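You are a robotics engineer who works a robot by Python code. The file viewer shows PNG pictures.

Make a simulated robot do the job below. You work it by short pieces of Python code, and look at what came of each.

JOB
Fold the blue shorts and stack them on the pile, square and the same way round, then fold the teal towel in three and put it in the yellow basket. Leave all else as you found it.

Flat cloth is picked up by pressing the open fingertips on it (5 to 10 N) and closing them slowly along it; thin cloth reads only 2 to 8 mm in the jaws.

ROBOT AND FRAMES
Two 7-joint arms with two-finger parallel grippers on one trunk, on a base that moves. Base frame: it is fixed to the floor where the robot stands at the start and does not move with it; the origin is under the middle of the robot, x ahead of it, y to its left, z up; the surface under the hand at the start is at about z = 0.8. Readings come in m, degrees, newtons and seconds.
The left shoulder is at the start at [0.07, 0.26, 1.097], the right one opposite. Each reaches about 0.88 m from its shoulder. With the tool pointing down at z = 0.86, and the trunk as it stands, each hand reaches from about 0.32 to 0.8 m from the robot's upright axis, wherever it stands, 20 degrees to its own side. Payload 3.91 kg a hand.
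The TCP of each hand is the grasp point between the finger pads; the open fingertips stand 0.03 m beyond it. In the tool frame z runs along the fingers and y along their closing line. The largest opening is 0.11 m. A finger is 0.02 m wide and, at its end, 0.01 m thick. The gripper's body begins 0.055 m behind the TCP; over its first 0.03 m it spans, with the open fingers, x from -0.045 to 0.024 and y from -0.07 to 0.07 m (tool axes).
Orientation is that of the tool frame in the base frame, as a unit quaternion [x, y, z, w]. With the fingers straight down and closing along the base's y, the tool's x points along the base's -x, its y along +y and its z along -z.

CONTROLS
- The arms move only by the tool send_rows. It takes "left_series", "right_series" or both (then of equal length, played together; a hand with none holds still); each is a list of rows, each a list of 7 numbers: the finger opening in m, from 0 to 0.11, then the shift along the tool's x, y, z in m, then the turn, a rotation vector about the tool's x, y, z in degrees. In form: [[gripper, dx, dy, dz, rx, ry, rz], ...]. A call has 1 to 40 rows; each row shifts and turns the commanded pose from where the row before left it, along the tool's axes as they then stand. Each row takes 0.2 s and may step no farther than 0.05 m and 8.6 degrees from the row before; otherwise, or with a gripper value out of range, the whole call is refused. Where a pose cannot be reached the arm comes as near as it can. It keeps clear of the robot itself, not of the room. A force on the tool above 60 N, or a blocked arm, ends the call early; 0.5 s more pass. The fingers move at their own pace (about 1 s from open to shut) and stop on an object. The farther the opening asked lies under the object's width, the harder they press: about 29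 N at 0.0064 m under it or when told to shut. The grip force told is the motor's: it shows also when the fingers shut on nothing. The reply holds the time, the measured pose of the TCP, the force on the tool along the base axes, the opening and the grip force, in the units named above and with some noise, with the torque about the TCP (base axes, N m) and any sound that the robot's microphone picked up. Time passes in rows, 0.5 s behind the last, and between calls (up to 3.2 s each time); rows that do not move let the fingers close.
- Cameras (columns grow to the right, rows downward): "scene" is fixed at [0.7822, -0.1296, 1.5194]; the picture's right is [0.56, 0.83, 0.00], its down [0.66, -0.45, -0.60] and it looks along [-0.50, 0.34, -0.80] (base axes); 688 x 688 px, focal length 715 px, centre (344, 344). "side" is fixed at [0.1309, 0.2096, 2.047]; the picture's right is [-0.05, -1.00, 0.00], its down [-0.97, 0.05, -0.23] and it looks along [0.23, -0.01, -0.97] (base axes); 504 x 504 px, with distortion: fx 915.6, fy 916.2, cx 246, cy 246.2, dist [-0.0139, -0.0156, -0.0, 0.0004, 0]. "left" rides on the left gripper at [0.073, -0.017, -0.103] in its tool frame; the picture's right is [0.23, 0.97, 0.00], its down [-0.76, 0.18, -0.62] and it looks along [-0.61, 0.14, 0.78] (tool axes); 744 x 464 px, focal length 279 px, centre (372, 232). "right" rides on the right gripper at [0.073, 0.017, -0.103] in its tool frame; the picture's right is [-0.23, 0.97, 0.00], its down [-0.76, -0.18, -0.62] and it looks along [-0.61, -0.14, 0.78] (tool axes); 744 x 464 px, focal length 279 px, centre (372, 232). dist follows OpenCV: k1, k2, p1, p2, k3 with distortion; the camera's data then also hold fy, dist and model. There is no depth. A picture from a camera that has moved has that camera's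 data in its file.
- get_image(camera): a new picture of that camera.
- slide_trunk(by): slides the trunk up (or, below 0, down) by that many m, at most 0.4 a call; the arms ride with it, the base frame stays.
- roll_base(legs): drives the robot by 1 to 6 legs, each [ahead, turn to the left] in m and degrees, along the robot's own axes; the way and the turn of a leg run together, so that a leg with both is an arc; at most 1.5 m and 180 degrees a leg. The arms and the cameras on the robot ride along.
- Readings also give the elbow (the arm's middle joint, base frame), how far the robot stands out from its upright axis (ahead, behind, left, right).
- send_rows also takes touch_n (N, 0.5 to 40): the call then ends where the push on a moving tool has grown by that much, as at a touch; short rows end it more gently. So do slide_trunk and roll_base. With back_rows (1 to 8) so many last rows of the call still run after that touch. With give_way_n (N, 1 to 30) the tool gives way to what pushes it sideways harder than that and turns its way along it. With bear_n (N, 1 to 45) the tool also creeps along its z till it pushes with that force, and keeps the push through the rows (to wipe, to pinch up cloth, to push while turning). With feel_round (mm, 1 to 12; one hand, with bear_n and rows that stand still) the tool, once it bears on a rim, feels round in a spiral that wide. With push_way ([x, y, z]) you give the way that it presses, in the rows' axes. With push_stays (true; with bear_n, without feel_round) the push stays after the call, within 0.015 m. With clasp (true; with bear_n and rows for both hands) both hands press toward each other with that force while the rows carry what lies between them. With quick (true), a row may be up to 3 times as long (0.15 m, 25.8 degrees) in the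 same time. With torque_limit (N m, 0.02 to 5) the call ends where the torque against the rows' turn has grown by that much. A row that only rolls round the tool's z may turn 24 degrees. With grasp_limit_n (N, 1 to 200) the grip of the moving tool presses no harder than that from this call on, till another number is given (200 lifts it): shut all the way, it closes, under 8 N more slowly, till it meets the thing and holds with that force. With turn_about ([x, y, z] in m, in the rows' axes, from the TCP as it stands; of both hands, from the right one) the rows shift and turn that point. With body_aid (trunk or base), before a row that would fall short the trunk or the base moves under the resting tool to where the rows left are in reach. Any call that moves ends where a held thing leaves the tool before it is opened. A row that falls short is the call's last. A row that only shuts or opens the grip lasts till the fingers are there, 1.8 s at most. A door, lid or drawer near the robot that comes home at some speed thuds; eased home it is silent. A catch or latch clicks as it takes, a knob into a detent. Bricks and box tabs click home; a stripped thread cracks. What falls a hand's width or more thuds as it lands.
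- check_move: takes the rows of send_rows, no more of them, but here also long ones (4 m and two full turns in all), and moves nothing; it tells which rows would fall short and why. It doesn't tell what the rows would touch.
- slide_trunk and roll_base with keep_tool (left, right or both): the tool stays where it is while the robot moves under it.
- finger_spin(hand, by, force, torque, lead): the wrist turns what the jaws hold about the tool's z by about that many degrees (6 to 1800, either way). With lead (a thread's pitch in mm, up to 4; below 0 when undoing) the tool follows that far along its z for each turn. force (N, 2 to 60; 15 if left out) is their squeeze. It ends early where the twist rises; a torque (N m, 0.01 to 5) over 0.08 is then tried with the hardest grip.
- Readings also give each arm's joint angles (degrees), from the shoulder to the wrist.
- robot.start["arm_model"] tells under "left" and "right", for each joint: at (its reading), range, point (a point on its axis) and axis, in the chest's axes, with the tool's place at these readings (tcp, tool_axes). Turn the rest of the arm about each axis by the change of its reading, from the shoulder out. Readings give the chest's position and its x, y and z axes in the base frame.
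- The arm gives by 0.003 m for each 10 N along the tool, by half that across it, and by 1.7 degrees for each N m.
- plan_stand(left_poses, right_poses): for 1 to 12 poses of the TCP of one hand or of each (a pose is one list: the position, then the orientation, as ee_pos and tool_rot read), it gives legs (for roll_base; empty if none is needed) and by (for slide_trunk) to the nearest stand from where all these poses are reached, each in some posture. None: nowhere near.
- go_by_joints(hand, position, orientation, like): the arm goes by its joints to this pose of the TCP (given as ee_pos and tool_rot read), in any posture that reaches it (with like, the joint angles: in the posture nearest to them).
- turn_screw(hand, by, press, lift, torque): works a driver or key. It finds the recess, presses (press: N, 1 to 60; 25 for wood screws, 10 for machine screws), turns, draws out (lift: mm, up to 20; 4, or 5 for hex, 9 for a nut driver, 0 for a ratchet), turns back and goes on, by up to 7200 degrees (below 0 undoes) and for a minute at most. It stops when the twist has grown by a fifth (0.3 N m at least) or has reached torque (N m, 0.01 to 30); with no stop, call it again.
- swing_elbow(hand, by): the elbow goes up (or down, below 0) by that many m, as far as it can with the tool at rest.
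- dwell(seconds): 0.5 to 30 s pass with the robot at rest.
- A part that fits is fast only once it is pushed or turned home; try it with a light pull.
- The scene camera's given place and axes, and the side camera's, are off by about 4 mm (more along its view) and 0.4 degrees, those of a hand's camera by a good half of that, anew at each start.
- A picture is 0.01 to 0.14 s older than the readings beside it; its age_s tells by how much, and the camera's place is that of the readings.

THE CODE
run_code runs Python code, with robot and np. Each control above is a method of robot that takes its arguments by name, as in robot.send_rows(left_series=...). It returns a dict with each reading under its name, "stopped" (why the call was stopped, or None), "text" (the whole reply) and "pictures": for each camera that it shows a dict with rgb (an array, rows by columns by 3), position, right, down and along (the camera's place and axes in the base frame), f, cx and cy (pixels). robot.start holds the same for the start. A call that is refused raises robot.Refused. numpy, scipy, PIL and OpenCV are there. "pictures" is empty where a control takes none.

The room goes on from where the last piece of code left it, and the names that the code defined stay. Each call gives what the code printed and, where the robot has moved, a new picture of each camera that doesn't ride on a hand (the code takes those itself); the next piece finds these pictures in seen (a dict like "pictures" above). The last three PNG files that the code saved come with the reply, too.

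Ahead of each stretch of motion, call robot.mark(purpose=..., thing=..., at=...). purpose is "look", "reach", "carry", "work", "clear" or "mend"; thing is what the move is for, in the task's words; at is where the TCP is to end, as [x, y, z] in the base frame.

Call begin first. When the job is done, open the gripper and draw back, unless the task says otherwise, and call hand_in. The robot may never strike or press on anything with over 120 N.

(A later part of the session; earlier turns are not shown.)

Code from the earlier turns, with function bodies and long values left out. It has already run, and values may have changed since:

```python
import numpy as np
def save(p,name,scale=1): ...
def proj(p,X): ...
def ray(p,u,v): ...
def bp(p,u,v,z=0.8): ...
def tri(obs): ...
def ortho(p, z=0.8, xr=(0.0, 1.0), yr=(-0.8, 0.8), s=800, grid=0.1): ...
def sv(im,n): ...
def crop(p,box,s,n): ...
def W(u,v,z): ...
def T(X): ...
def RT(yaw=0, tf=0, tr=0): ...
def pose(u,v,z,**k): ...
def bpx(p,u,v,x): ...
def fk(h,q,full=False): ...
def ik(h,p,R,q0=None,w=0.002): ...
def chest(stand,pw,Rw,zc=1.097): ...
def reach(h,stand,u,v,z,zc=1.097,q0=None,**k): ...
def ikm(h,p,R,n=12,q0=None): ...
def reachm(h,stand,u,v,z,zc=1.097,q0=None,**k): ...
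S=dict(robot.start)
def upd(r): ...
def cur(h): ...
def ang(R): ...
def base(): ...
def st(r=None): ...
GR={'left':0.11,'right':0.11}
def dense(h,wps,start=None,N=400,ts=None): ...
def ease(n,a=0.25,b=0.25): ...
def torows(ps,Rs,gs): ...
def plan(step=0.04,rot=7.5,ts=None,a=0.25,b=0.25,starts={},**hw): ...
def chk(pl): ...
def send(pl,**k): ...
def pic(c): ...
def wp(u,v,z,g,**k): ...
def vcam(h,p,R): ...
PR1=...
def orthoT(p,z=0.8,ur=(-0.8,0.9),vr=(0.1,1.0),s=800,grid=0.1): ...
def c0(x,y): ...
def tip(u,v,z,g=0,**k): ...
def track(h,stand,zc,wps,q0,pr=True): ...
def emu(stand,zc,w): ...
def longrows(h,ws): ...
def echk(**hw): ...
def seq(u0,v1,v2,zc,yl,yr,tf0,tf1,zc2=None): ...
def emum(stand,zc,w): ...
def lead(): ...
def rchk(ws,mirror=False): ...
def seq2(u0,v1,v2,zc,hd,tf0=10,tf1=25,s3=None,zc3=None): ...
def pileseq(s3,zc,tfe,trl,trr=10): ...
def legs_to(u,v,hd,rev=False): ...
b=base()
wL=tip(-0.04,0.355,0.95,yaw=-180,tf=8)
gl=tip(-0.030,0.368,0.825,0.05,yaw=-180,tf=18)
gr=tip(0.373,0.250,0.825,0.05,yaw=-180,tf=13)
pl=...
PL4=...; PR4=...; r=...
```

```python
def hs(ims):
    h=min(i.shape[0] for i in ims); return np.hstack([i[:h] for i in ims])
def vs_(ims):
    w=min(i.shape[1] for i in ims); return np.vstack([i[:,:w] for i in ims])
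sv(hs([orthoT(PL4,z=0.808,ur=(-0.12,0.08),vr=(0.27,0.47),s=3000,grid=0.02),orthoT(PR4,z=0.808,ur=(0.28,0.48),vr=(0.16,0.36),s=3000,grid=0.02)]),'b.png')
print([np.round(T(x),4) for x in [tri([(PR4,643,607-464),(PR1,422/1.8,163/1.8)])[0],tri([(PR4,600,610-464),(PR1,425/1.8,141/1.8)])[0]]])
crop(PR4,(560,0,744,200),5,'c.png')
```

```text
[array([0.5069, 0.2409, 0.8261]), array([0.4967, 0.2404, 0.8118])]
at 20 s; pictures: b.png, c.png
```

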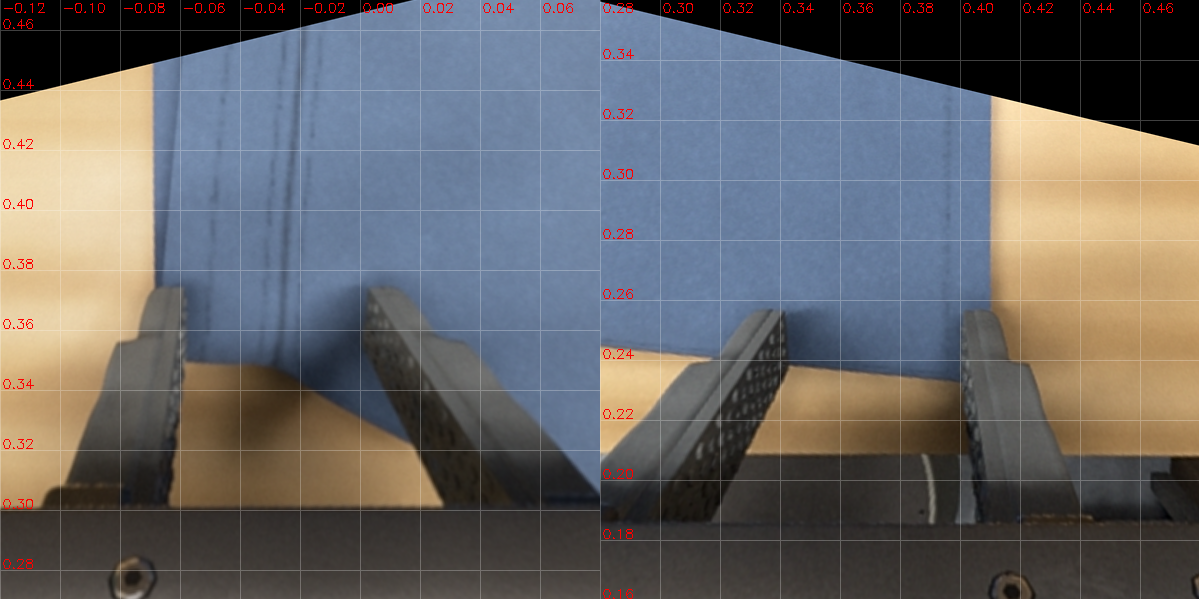

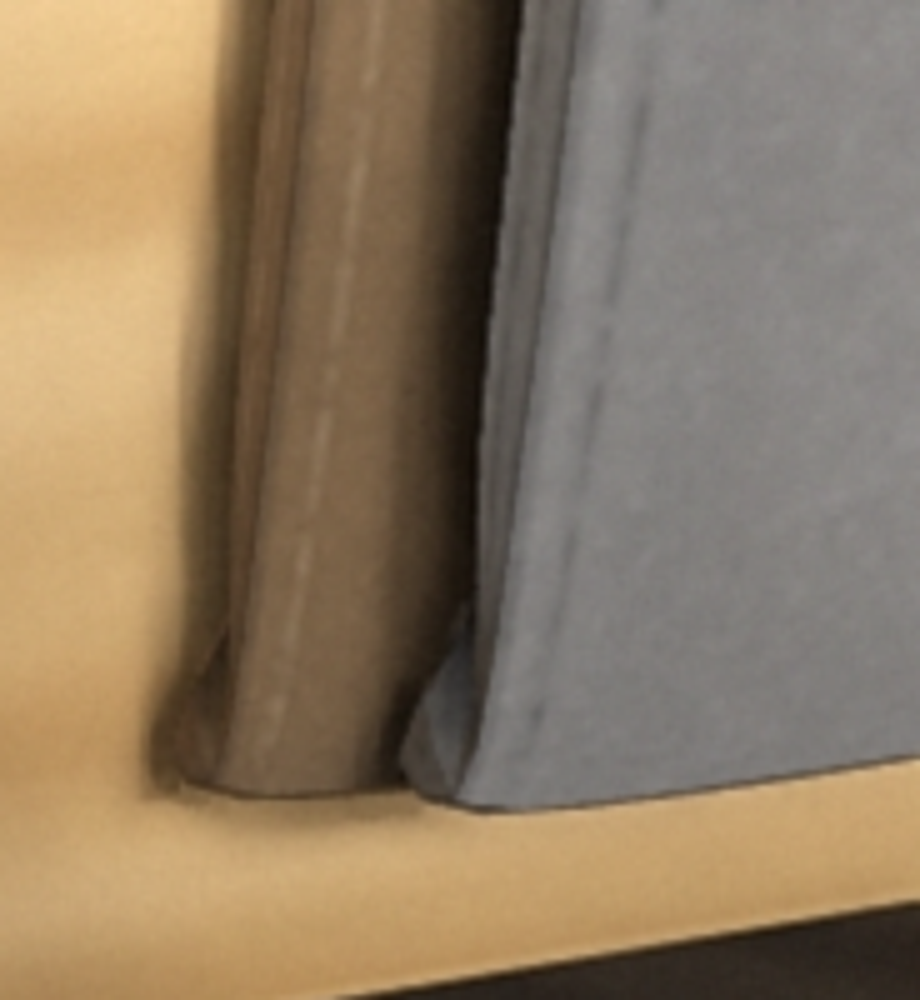

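```python
def tipos(h):
    p,R=cur(h); return T(p+0.03*R.as_matrix()[:,2])
pl=plan(left=[tip(-0.029,0.368,0.811,0.05,yaw=-180,tf=18)],right=[tip(0.373,0.251,0.810,0.05,yaw=-180,tf=13)],step=0.008)
for k in pl: pl[k]+= [[0.05,0,0,0,0,0,0]]*4
robot.mark(purpose='reach',thing='blue shorts, near waist and hem corners',at=list(W(0.373,0.244,0.832)))
r=send(pl,bear_n=7); st(r); print(r['text'][:400]); print(tipos('left'),tipos('right'))
PL5=pic('left'); PR5=pic('right'); sv(np.vstack([PL5['rgb'],PR5['rgb']]),'a.png')
```

```text
stopped: None
left [-0.0292  0.3612  0.8334] {'tf': 18.2, 'tr': -0.0, 'yaw': 179.9} w 0.049 gf 0.0 F [-0.4, -0.9, 5.0] q [108.5, 28.4, -120.6, 120.3, -63.6, -14.6, 0.6]
right [0.3732 0.2454 0.8333] {'tf': 12.9, 'tr': 0.3, 'yaw': -179.8} w 0.0497 gf 0.0 F [-0.6, 1.0, 8.2] q [112.4, 23.0, -123.8, 137.8, -62.3, -15.3, 15.8]
base [ 0.1609 -0.1572 -2.2   ] chest z 1.0977 t 21.8
clock: 21.8
left_ee_pos: [0.3398, 0.1258, 0.8334]
left_tool_rot: [0.978, 0.134, 0.157, -0.022]
left_ft_force: [-0.4, -0.9, 5.0]
left_mean force: [0.3, 0.28, 3.75]
left_wrist_torque: [0.03, 0.07, 0.02]
left_width: 0.049
left_grip_force: 0.0
left_joint angles: [108.5, 28.4, -120.6, 120.3, -63.6, -14.6, 0.6]
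left_elbow: [0.189, 0.299, 1.192]
right_ee_pos: [0.3372, -0.2929, 0.8333]
right_tool_rot: [0.
[-0.02916947  0.37055788  0.80490862] [0.37335416 0.25208227 0.80406298]
at 22 s; pictures: scene, side, a.png
```

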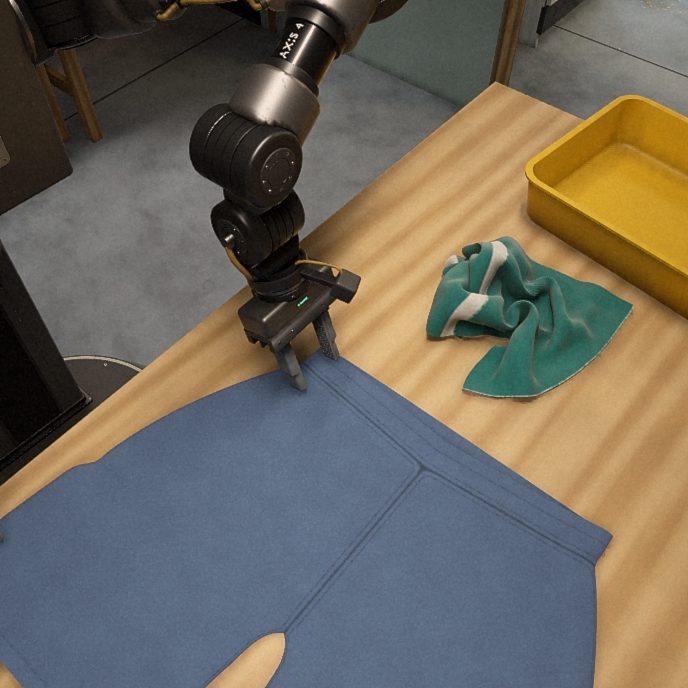

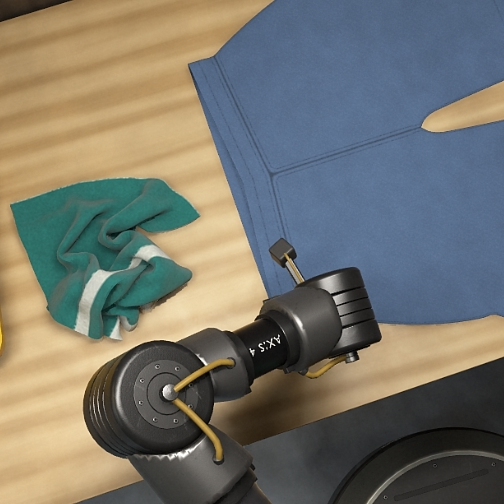

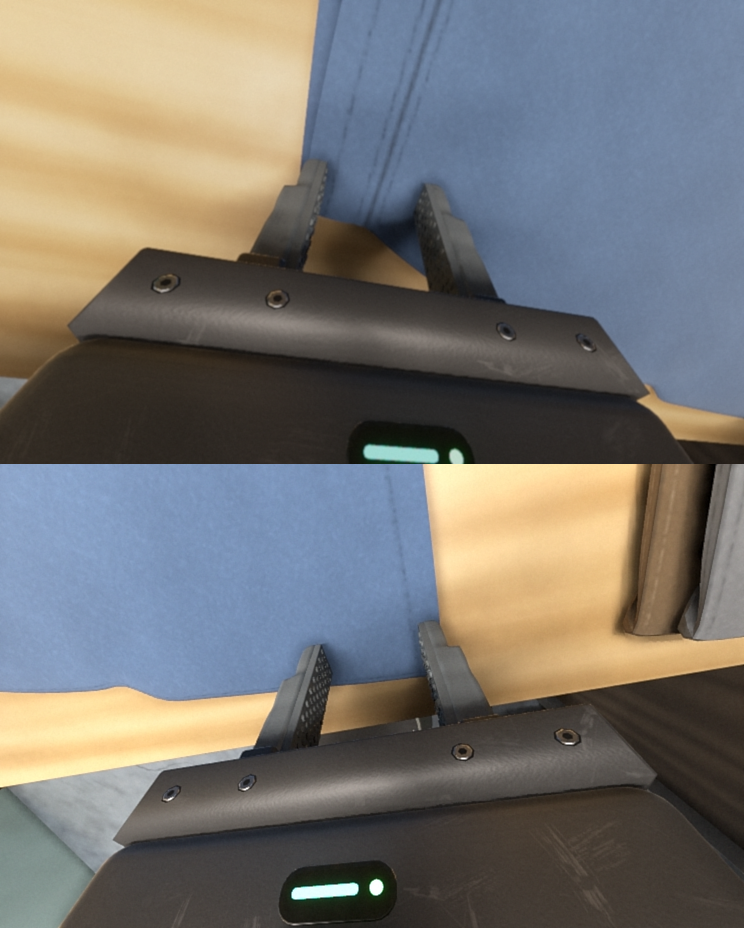

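```python
def pinchrows(g0,sy,n=9,gend=0.005):
    gs=np.linspace(g0,gend,n+1)[1:]
    return [[float(g),0,sy/n,0,0,0,0] for g in gs]+[[0,0,0,0,0,0,0]]*2
robot.mark(purpose='work',thing='blue shorts, pinch the near corners',at=list(W(0.352,0.245,0.833)))
r=send(dict(left_series=pinchrows(0.05,0.021),right_series=pinchrows(0.05,-0.021)),bear_n=7); st(r); print(tipos('left'),tipos('right'))
PL5=pic('left'); PR5=pic('right'); sv(np.vstack([PL5['rgb'],PR5['rgb']]),'a.png')
```

```text
stopped: None
left [-0.0095  0.3616  0.8333] {'tf': 18.1, 'tr': -0.0, 'yaw': 179.6} w 0.0101 gf 28.4 F [0.1, 2.2, 7.4] q [108.0, 25.3, -119.6, 119.2, -64.5, -14.0, 2.8]
right [0.3533 0.2459 0.8335] {'tf': 12.9, 'tr': 0.3, 'yaw': 180.0} w 0.0086 gf 24.1 F [0.0, -0.9, 7.5] q [112.0, 19.5, -122.5, 136.9, -62.7, -14.7, 19.0]
base [ 0.1609 -0.1572 -2.2   ] chest z 1.0976 t 24.4
[-0.00951657  0.37089571  0.80478818] [0.35346172 0.25258919 0.8042634 ]
at 24 s; pictures: scene, side, a.png
```

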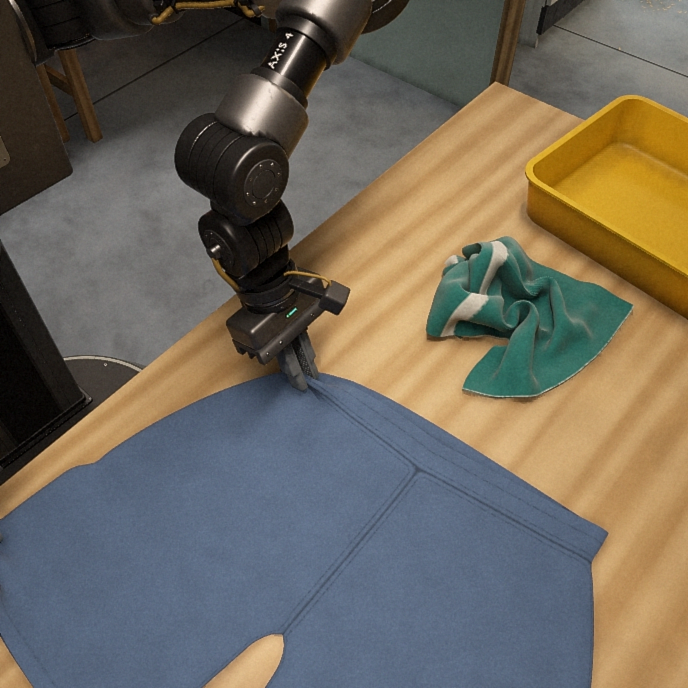

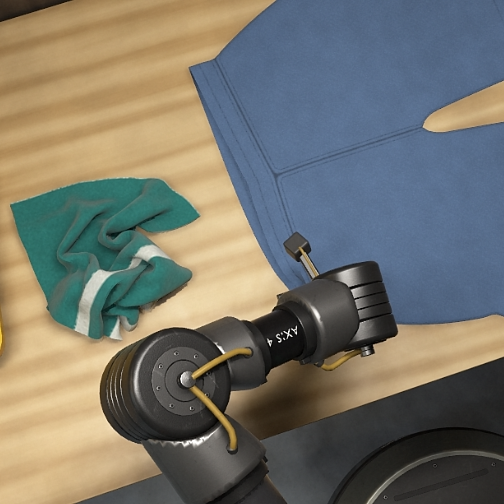

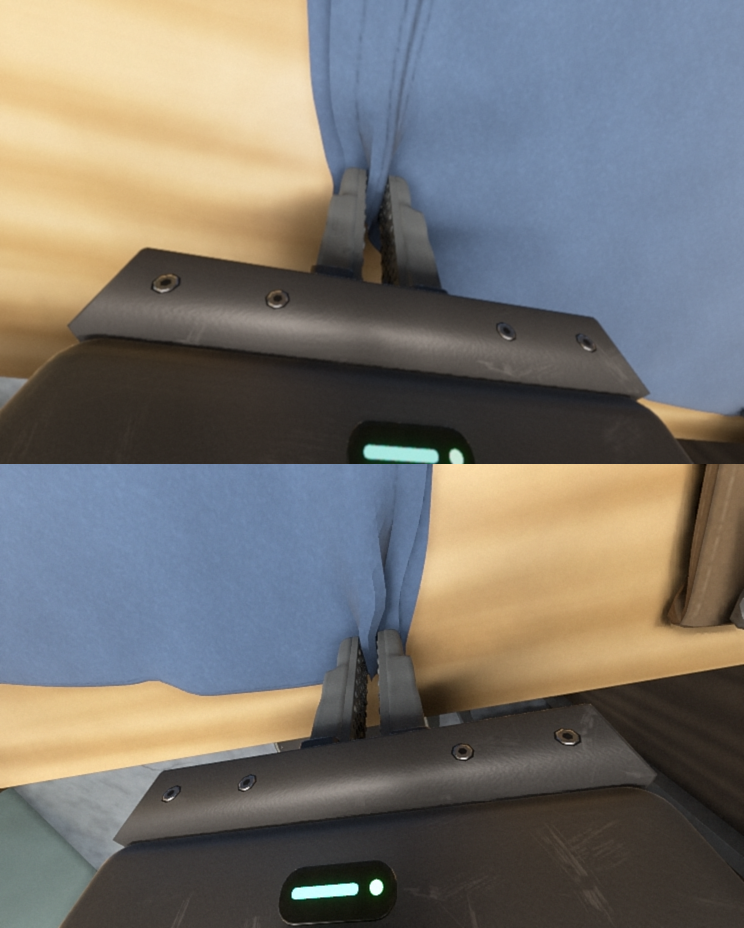

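```python
Y=-180
pl=plan(left=[tip(-0.009,0.380,0.835,0,yaw=Y,tf=16),tip(-0.011,0.405,0.872,0,yaw=Y,tf=11),tip(-0.014,0.432,0.895,0,yaw=Y,tf=5)],
        right=[tip(0.353,0.275,0.86,0,yaw=Y,tf=13),tip(0.351,0.35,0.96,0,yaw=Y,tf=14),tip(0.349,0.432,1.015,0,yaw=Y,tf=15)],ts=[0,0.22,0.64,1],step=0.025)
r=chk(pl)
if 'every row' in r['text']:
    robot.mark(purpose='work',thing='blue shorts, fold the near half over the far half',at=list(tip(0.349,0.432,1.015,0,yaw=Y,tf=15)[0]))
    r=send(pl); st(r)
    PL5=pic('left'); PR5=pic('right'); sv(np.vstack([PL5['rgb'],PR5['rgb']]),'a.png')
```

```text
16 rows: every row is in reach
stopped: None
left [-0.0134  0.4294  0.922 ] {'tf': 5.3, 'tr': 0.3, 'yaw': -179.7} w 0.0101 gf 28.1 F [0.2, -0.2, -0.2] q [115.1, 22.5, -116.6, 93.6, -70.1, 17.1, -17.6]
right [0.3483 0.4257 1.0404] {'tf': 14.9, 'tr': -0.0, 'yaw': 179.9} w 0.0084 gf 22.5 F [0.0, 0.3, -0.8] q [129.8, 17.4, -118.6, 93.4, -67.3, 22.6, -17.5]
base [ 0.1609 -0.1572 -2.2   ] chest z 1.0973 t 28.1
at 29 s; pictures: scene, side, a.png
```

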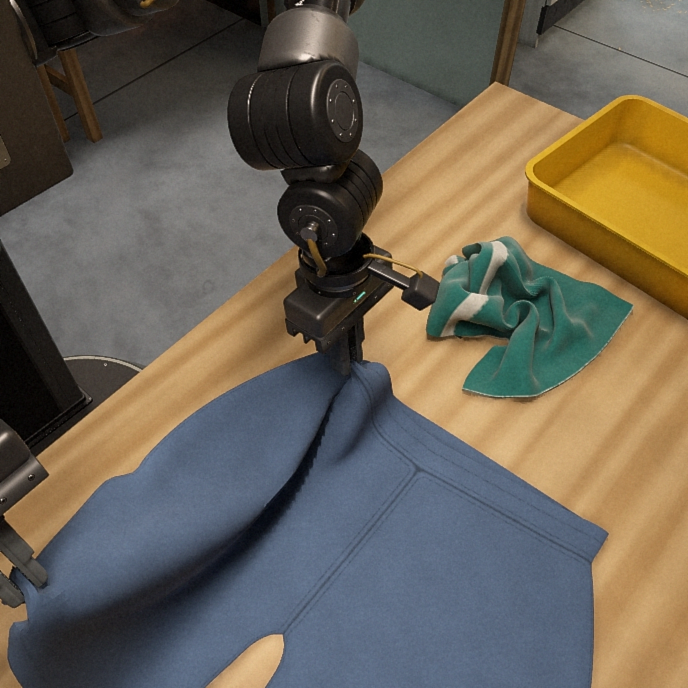

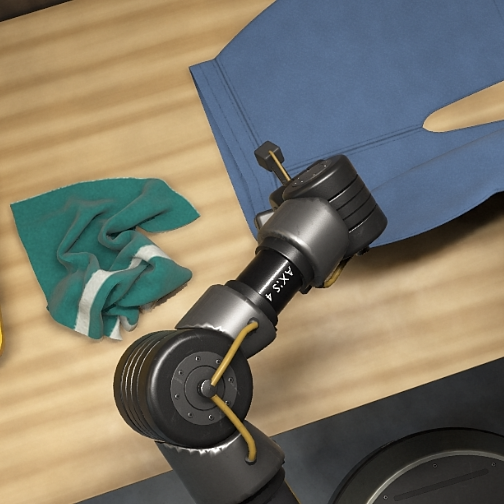

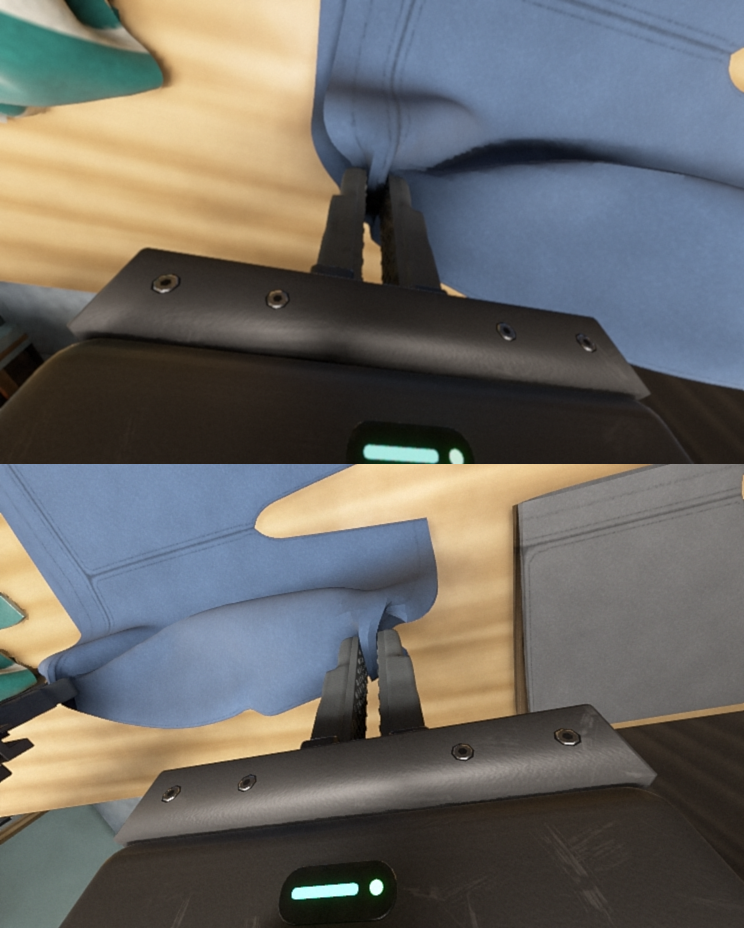

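```python
sc=seen['scene']
crop(sc,(0,330,420,688),2.8,'b.png'); crop(PR5,(20,40,460,290),2.8,'c.png')
for a,b in [((134,472),(251,709-464)),((108,477),(274,716-464))]:
    X,e=tri([(sc,*a),(PR5,*b)]); print(np.round(T(X),3),e)
print(tipos('left'),tipos('right'))
sv(orthoT(PR5,z=0.803,ur=(-0.15,0.6),vr=(0.2,0.75),s=1400,grid=0.05),'a.png')
```

```text
[0.236 0.396 0.961] [array([-0.5, -1.1]), array([ 0.3, -1.3])]
[0.255 0.387 0.966] [array([0.1, 0.3]), array([-0.1,  0.3])]
[-0.0132596   0.4322105   0.89212797] [0.34828036 0.43342704 1.01140323]
at 29 s; pictures: b.png, c.png, a.png
```

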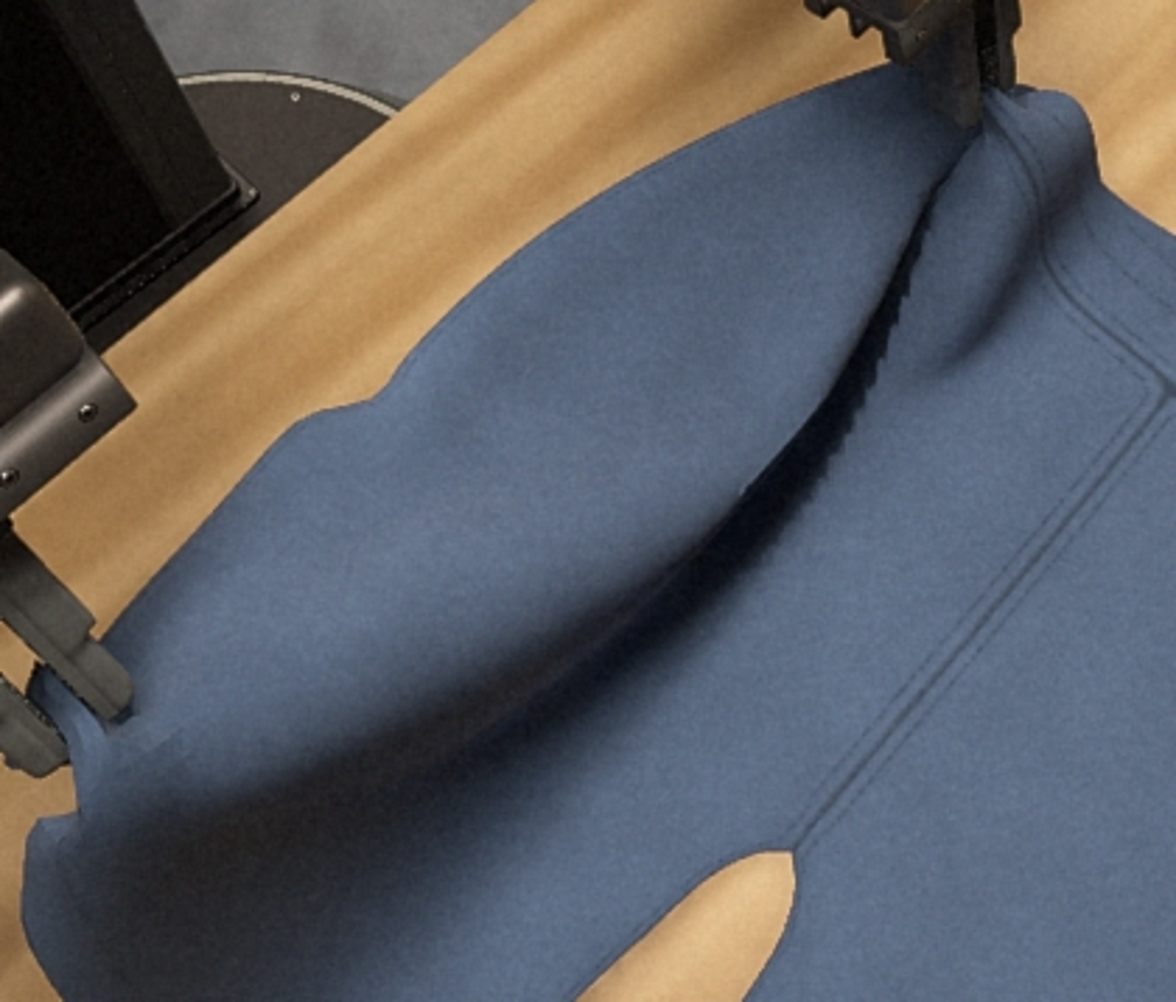

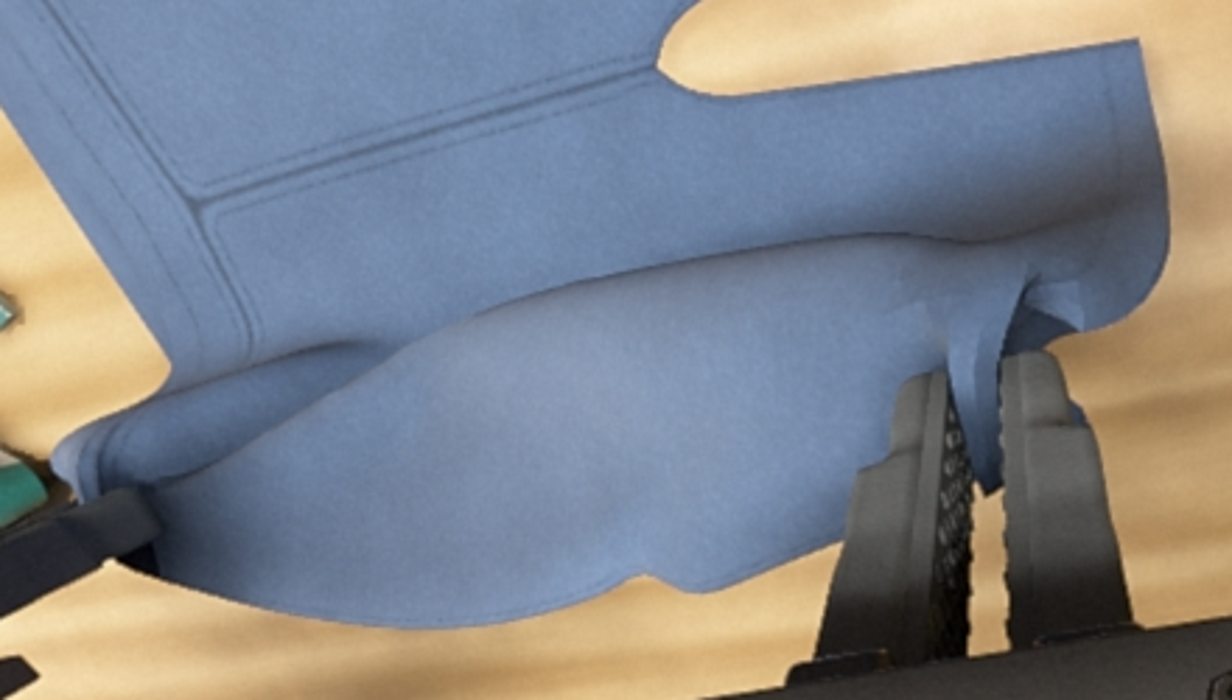

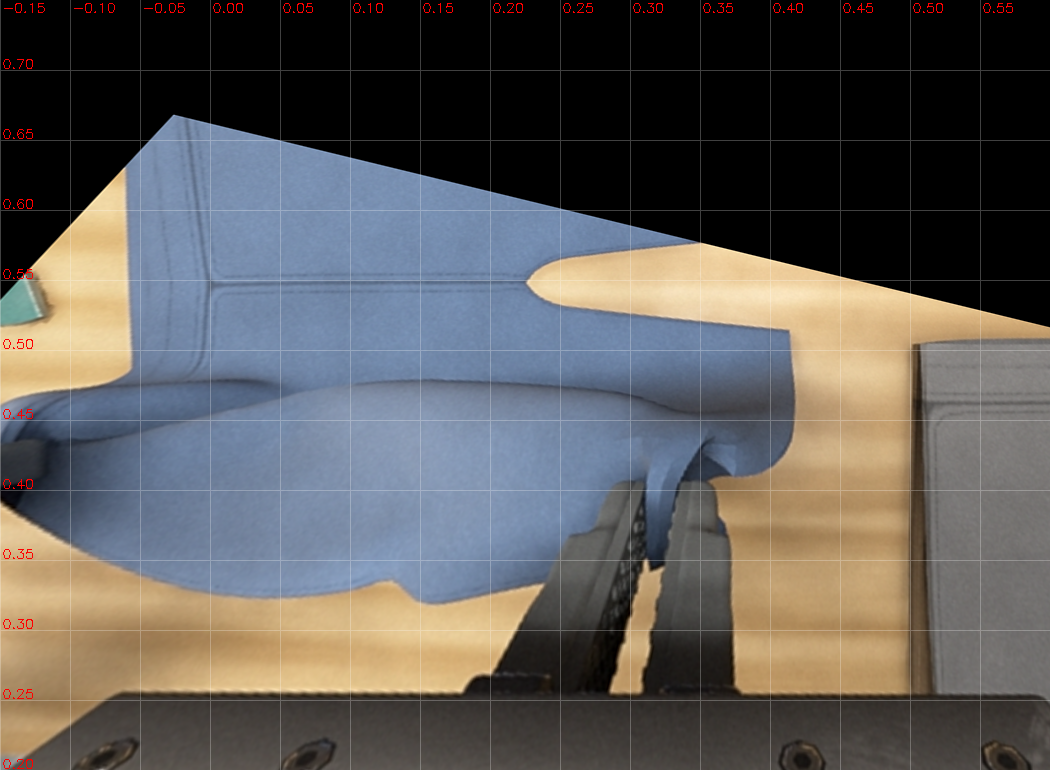

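```python
robot.mark(purpose='work',thing='blue shorts, fold the near half over the far half',at=list(W(0.357,0.655,1.04)))
r=upd(robot.roll_base(legs=[[0.23,0]])); st(r); print(tipos('left'),tipos('right'))
PL6=pic('left'); PR6=pic('right'); sv(np.vstack([PL6['rgb'],PR6['rgb']]),'a.png')
```

```text
stopped: None
left [-0.0054  0.6575  0.9222] {'tf': 5.1, 'tr': 0.2, 'yaw': -179.6} w 0.0101 gf 28.1 F [0.1, -0.2, -0.5] q [115.0, 22.4, -116.7, 93.3, -70.2, 17.4, -17.8]
right [0.3564 0.6538 1.0406] {'tf': 14.9, 'tr': -0.0, 'yaw': -179.9} w 0.0084 gf 23.2 F [-0.1, 0.3, -0.8] q [129.8, 17.4, -118.5, 93.6, -67.3, 22.5, -17.4]
base [ 0.1726  0.0735 -2.1   ] chest z 1.0974 t 30.9
[-0.00527152  0.66013309  0.89231716] [0.35640277 0.66153639 1.01160295]
at 32 s; pictures: scene, side, a.png
```

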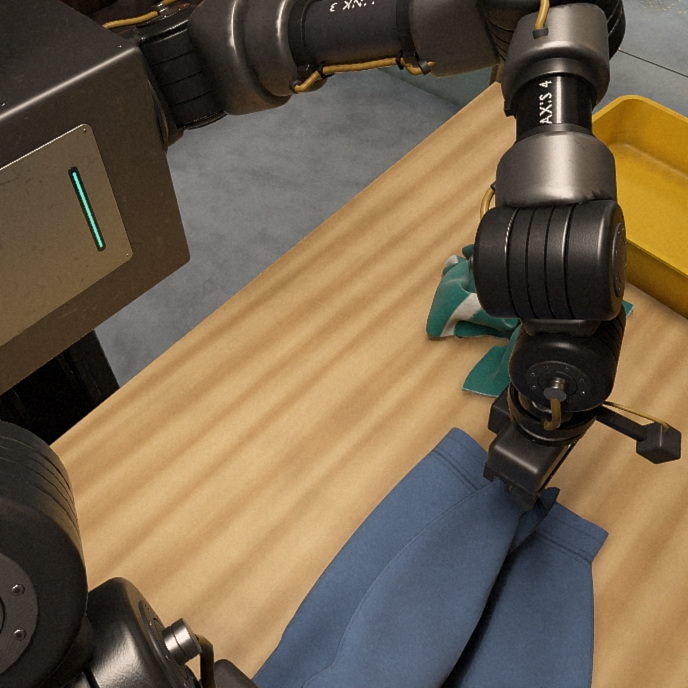

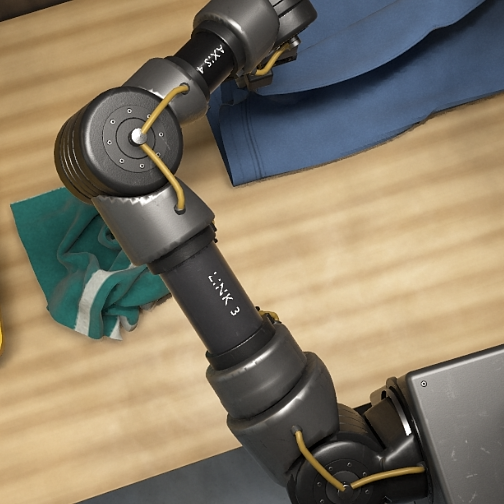

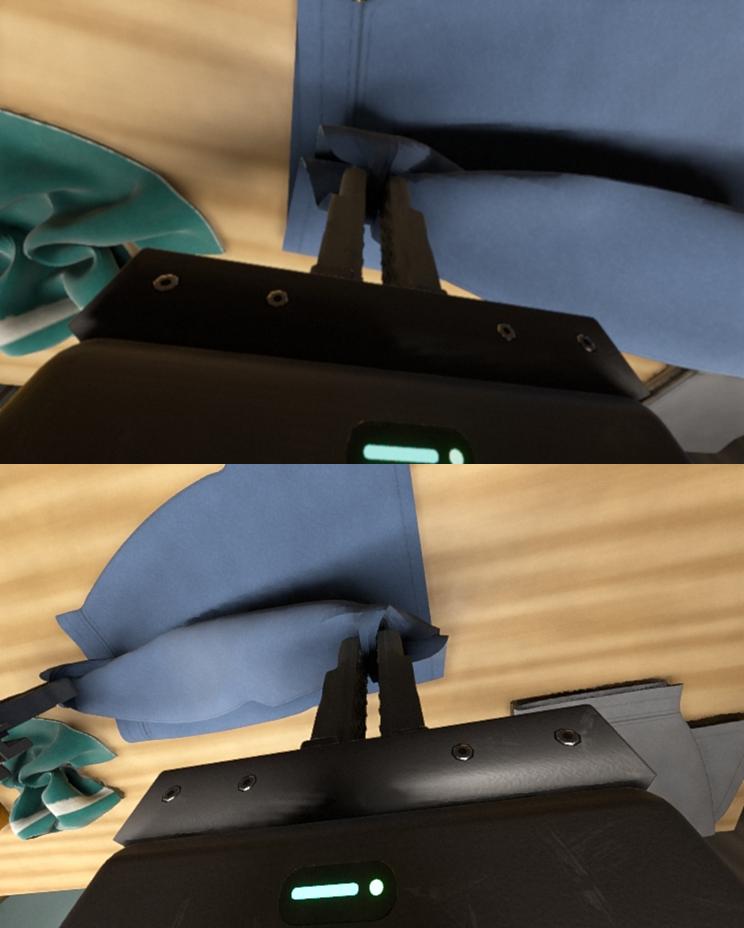

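```python
sv(orthoT(PR6,z=0.808,ur=(-0.15,0.6),vr=(0.4,0.95),s=1400,grid=0.05),'a.png')
sv(hs([orthoT(seen['side'],z=0.81,ur=(-0.15,0.35),vr=(0.4,0.9),s=1300,grid=0.05),orthoT(seen['scene'],z=0.81,ur=(-0.15,0.35),vr=(0.4,0.9),s=1300,grid=0.05)]),'b.png')
crop(PR6,(30,0,480,300),2.8,'c.png')
```

```text
at 32 s; pictures: a.png, b.png, c.png
```

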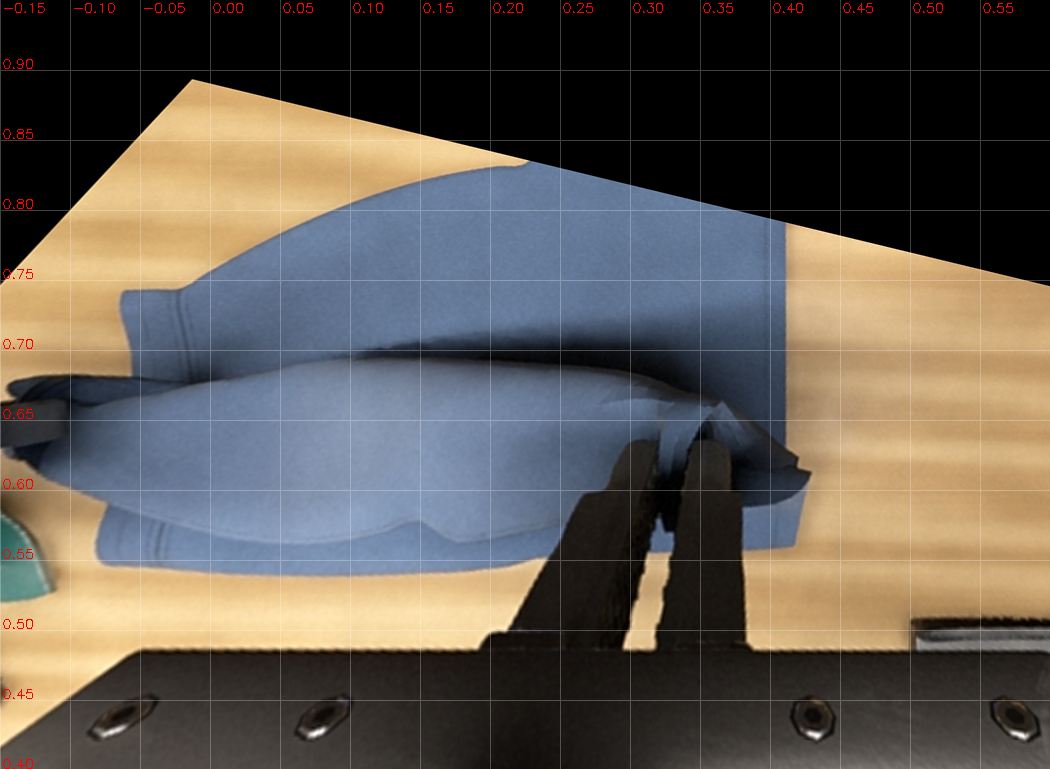

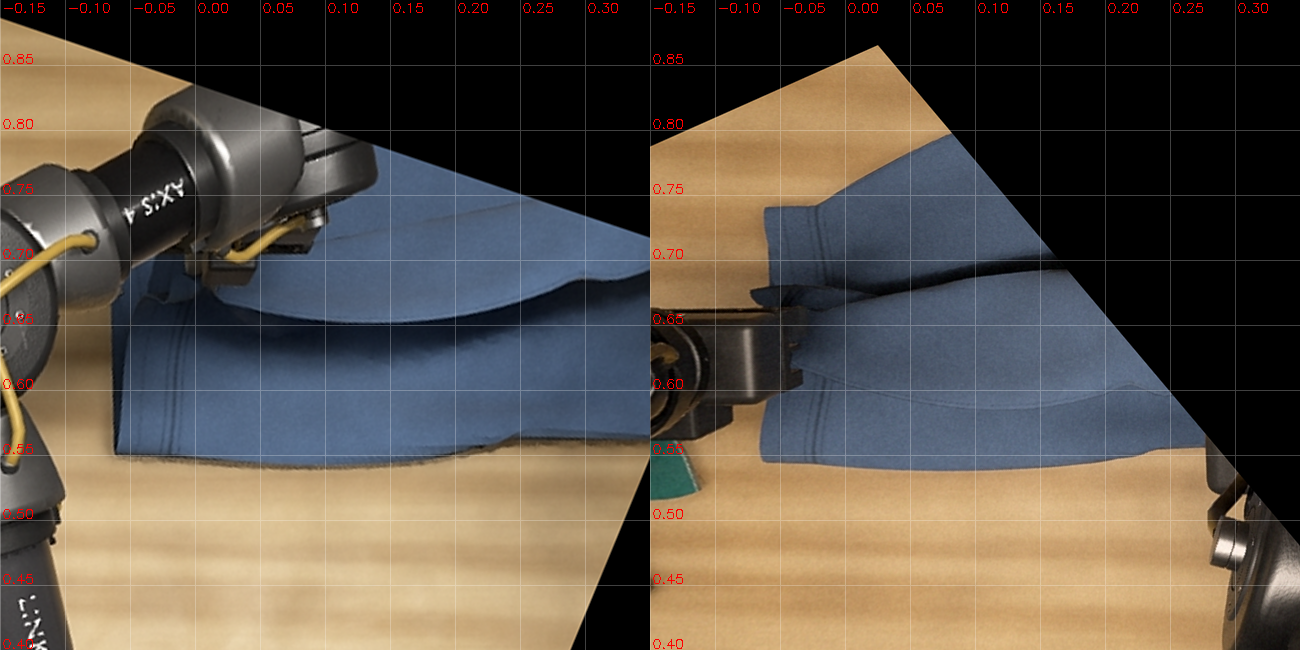

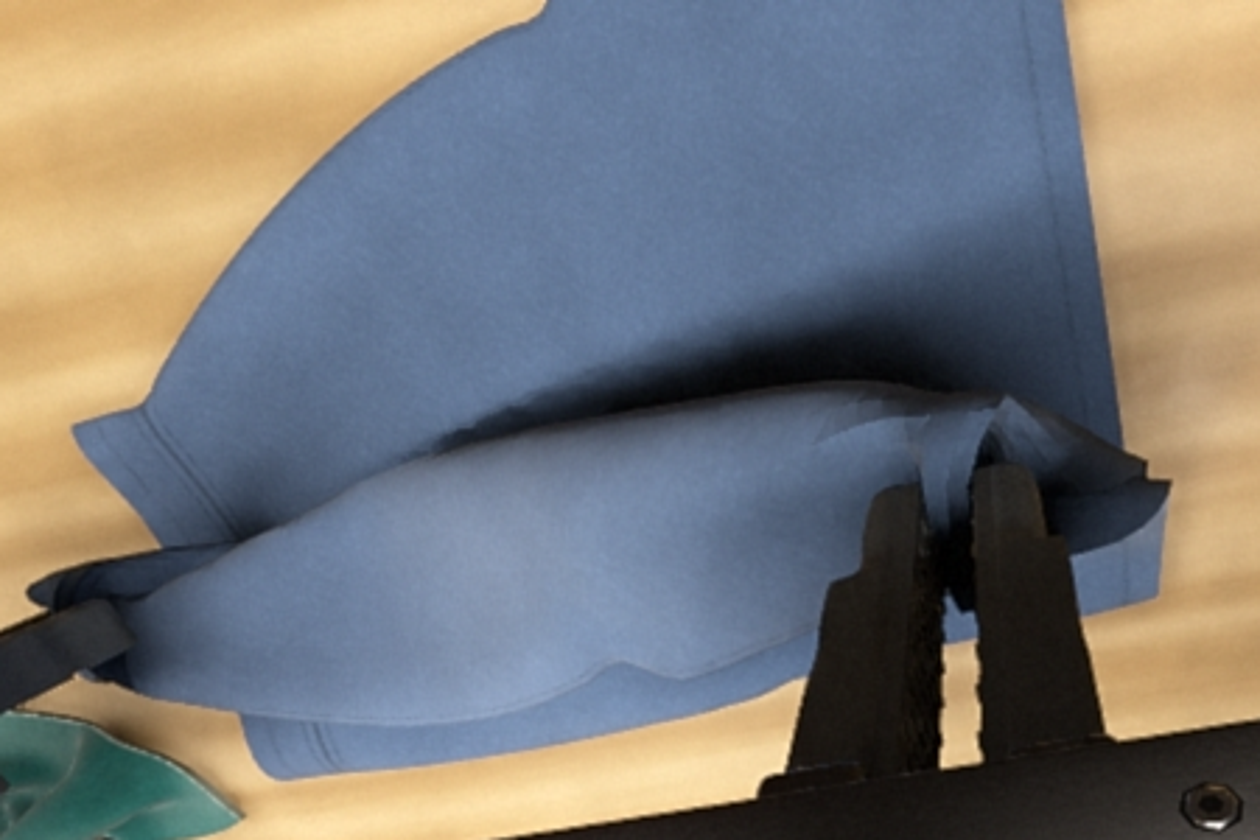

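```python
eR=tip(0.355,0.800,0.835,0,yaw=Y,tf=9)
pl=plan(left=[tip(-0.006,0.671,0.862,0,yaw=Y,tf=-14),tip(-0.006,0.677,0.832,0,yaw=Y,tf=-30)],
        right=[tip(0.356,0.742,0.93,0,yaw=Y,tf=12),eR],ts=[0,0.5,1],step=0.022)
r=chk(pl)
if 'every row' in r['text']:
    robot.mark(purpose='work',thing='blue shorts, fold the near half over the far half',at=list(eR[0]))
    r=send(pl); st(r); print(tipos('left'),tipos('right'))
    PL7=pic('left'); PR7=pic('right'); sv(np.vstack([PL7['rgb'],PR7['rgb']]),'a.png')
    sv(hs([orthoT(seen['side'],z=0.81,ur=(-0.15,0.35),vr=(0.4,0.9),s=1300,grid=0.05),orthoT(pic('scene'),z=0.81,ur=(-0.15,0.35),vr=(0.4,0.9),s=1300,grid=0.05)]),'b.png')
```

```text
14 rows: left hand would fall short: row 10, 11, 12, 13 (row 10: joint 3, 5 at its end (1 is at the shoulder); short by 0.003 m and 1.0 degrees; the last pose is in reach with the trunk moved by 0.1 m; with body_aid the robot looks for a place from which the rows are in reach)
at 32 s; pictures: scene, side
```

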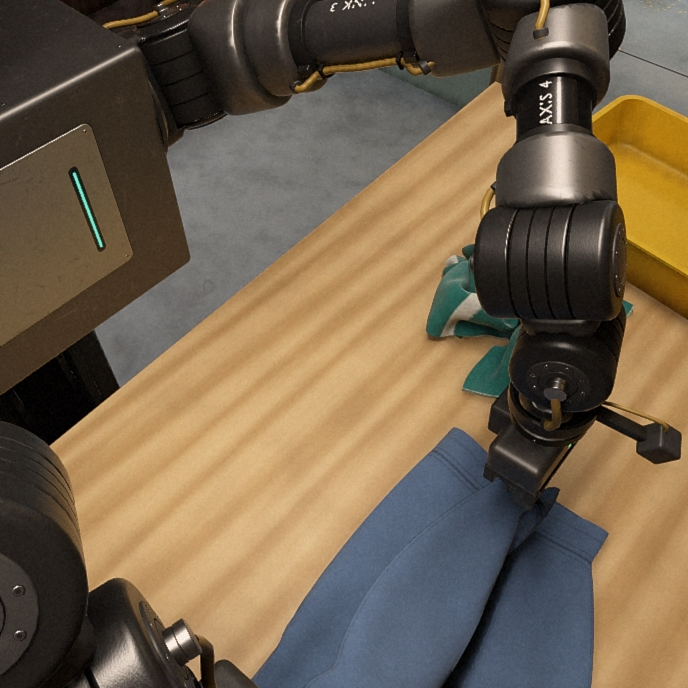

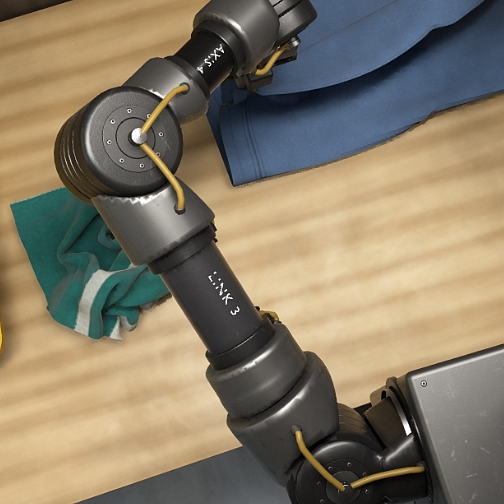

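```python
for tfl in [-20,-15,-10]:
    pl=plan(left=[tip(-0.006,0.671,0.862,0,yaw=Y,tf=(5+tfl)/2),tip(-0.006,0.677,0.832,0,yaw=Y,tf=tfl)],
        right=[tip(0.356,0.742,0.93,0,yaw=Y,tf=12),eR],ts=[0,0.5,1],step=0.022)
    r=chk(pl)
    if 'every row' in r['text']:
        robot.mark(purpose='work',thing='blue shorts, fold the near half over the far half',at=list(eR[0]))
        r=send(pl); st(r); print(tipos('left'),tipos('right'))
        PL7=pic('left'); PR7=pic('right'); sv(np.vstack([PL7['rgb'],PR7['rgb']]),'a.png')
        sv(hs([orthoT(pic('side'),z=0.81,ur=(-0.15,0.35),vr=(0.4,0.9),s=1300,grid=0.05),orthoT(pic('scene'),z=0.81,ur=(-0.15,0.35),vr=(0.4,0.9),s=1300,grid=0.05)]),'b.png')
        break
```

```text
14 rows: every row is in reach
stopped: None
left [-0.0058  0.6879  0.8599] {'tf': -19.7, 'tr': -0.2, 'yaw': 180.0} w 0.0101 gf 27.3 F [0.3, -0.1, 0.0] q [104.6, 0.2, -144.4, 49.3, -73.2, 60.4, -47.0]
right [0.3544 0.7964 0.8647] {'tf': 9.2, 'tr': 0.2, 'yaw': -179.8} w 0.0084 gf 22.9 F [-0.3, 0.3, -0.1] q [100.8, -3.4, -134.3, 35.6, -61.4, 35.8, -44.6]
base [ 0.1726  0.0734 -2.1   ] chest z 1.0973 t 35.2
[-0.00585226  0.67779171  0.83166319] [0.35454138 0.80121748 0.83508898]
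at 35 s; pictures: scene, side, a.png, b.png
```

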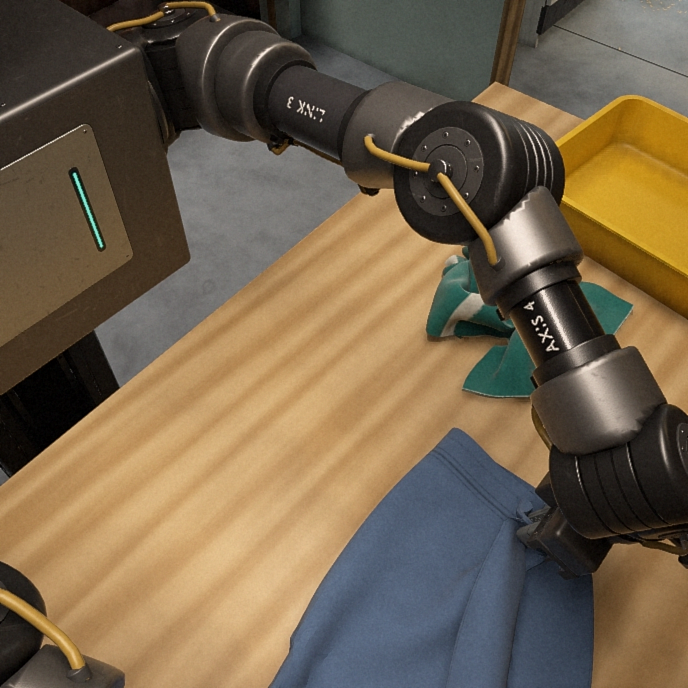

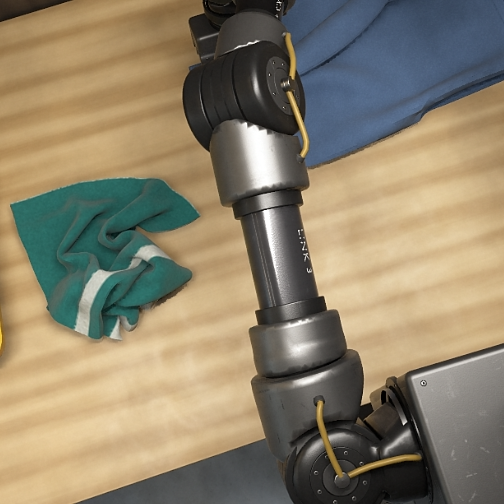

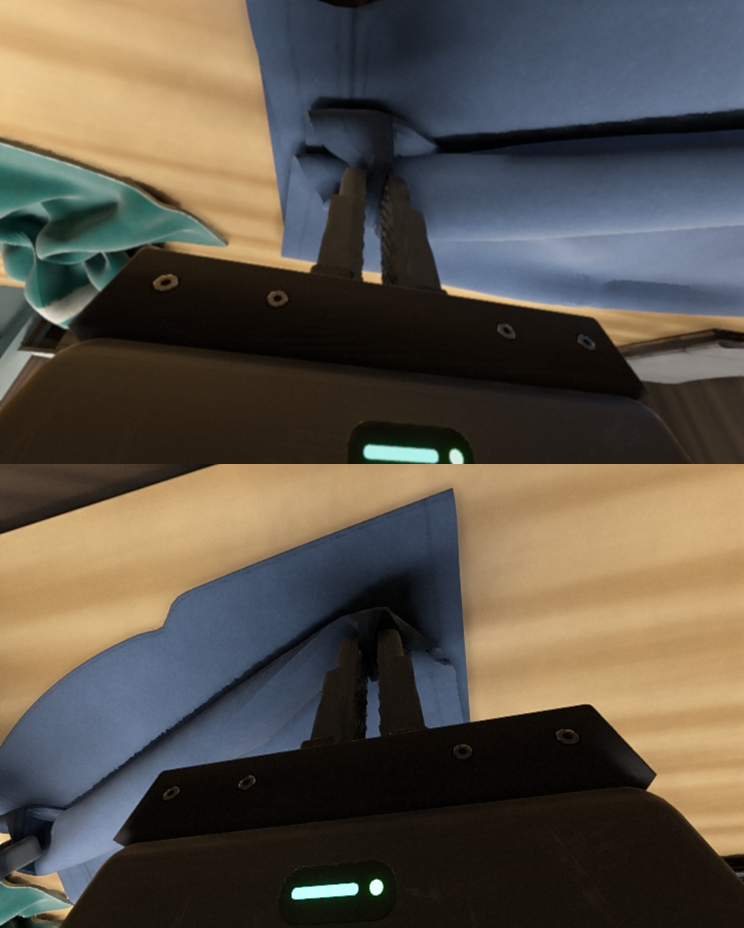

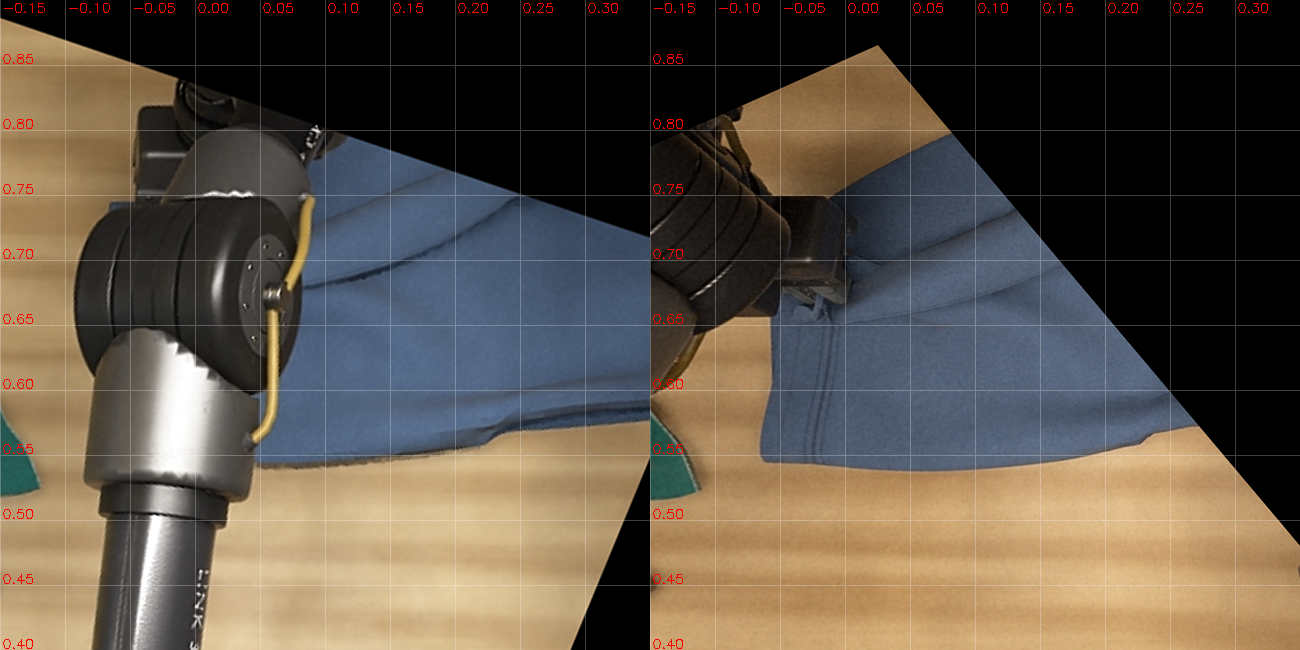

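```python
def pre(pl,rows):
    for k in pl: pl[k]=[list(x) for x in rows]+pl[k]
    return pl
GR.update(left=0.04,right=0.04)
cR=tip(0.35,0.80,0.93,0.06,yaw=Y,tf=20)
pl=plan(left=[tip(-0.006,0.70,0.86,0.055,yaw=Y,tf=-12),tip(0.0,0.68,0.93,0.06,yaw=Y,tf=3)],
        right=[tip(0.354,0.82,0.865,0.055,yaw=Y,tf=16),cR],ts=[0,0.4,1],step=0.022)
pl=pre(pl,[[0.02,0,0,0,0,0,0],[0.04,0,0,0,0,0,0]])
r=chk(pl)
if 'every row' in r['text']:
    robot.mark(purpose='clear',thing='blue shorts',at=list(cR[0]))
    r=send(pl); st(r); print(tipos('left'),tipos('right'))
    PL8=pic('left'); PR8=pic('right'); sv(np.vstack([PL8['rgb'],PR8['rgb']]),'a.png')
    sv(hs([orthoT(PL8,z=0.81,ur=(-0.15,0.5),vr=(0.45,0.95),s=1100,grid=0.05),orthoT(PR8,z=0.81,ur=(-0.15,0.5),vr=(0.45,0.95),s=1100,grid=0.05)]),'b.png')
else: GR.update(left=0,right=0)
```

```text
10 rows: every row is in reach
stopped: None
left [-5.000e-04  6.786e-01  9.601e-01] {'tf': 2.9, 'tr': 0.2, 'yaw': -179.9} w 0.06 gf 0.1 F [0.2, 0.1, -0.2] q [118.6, 18.1, -119.3, 83.6, -72.0, 26.5, -24.2]
right [0.3507 0.7898 0.9581] {'tf': 19.9, 'tr': -0.2, 'yaw': 179.6} w 0.0602 gf 0.0 F [-0.1, 0.1, 0.0] q [112.0, 6.8, -120.9, 58.4, -63.3, 17.9, -36.5]
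base [ 0.1726  0.0734 -2.1   ] chest z 1.0973 t 38.4
[-4.17164405e-04  6.80053802e-01  9.30137759e-01] [0.35057946 0.79998785 0.92989517]
at 38 s; pictures: scene, side, a.png, b.png
```

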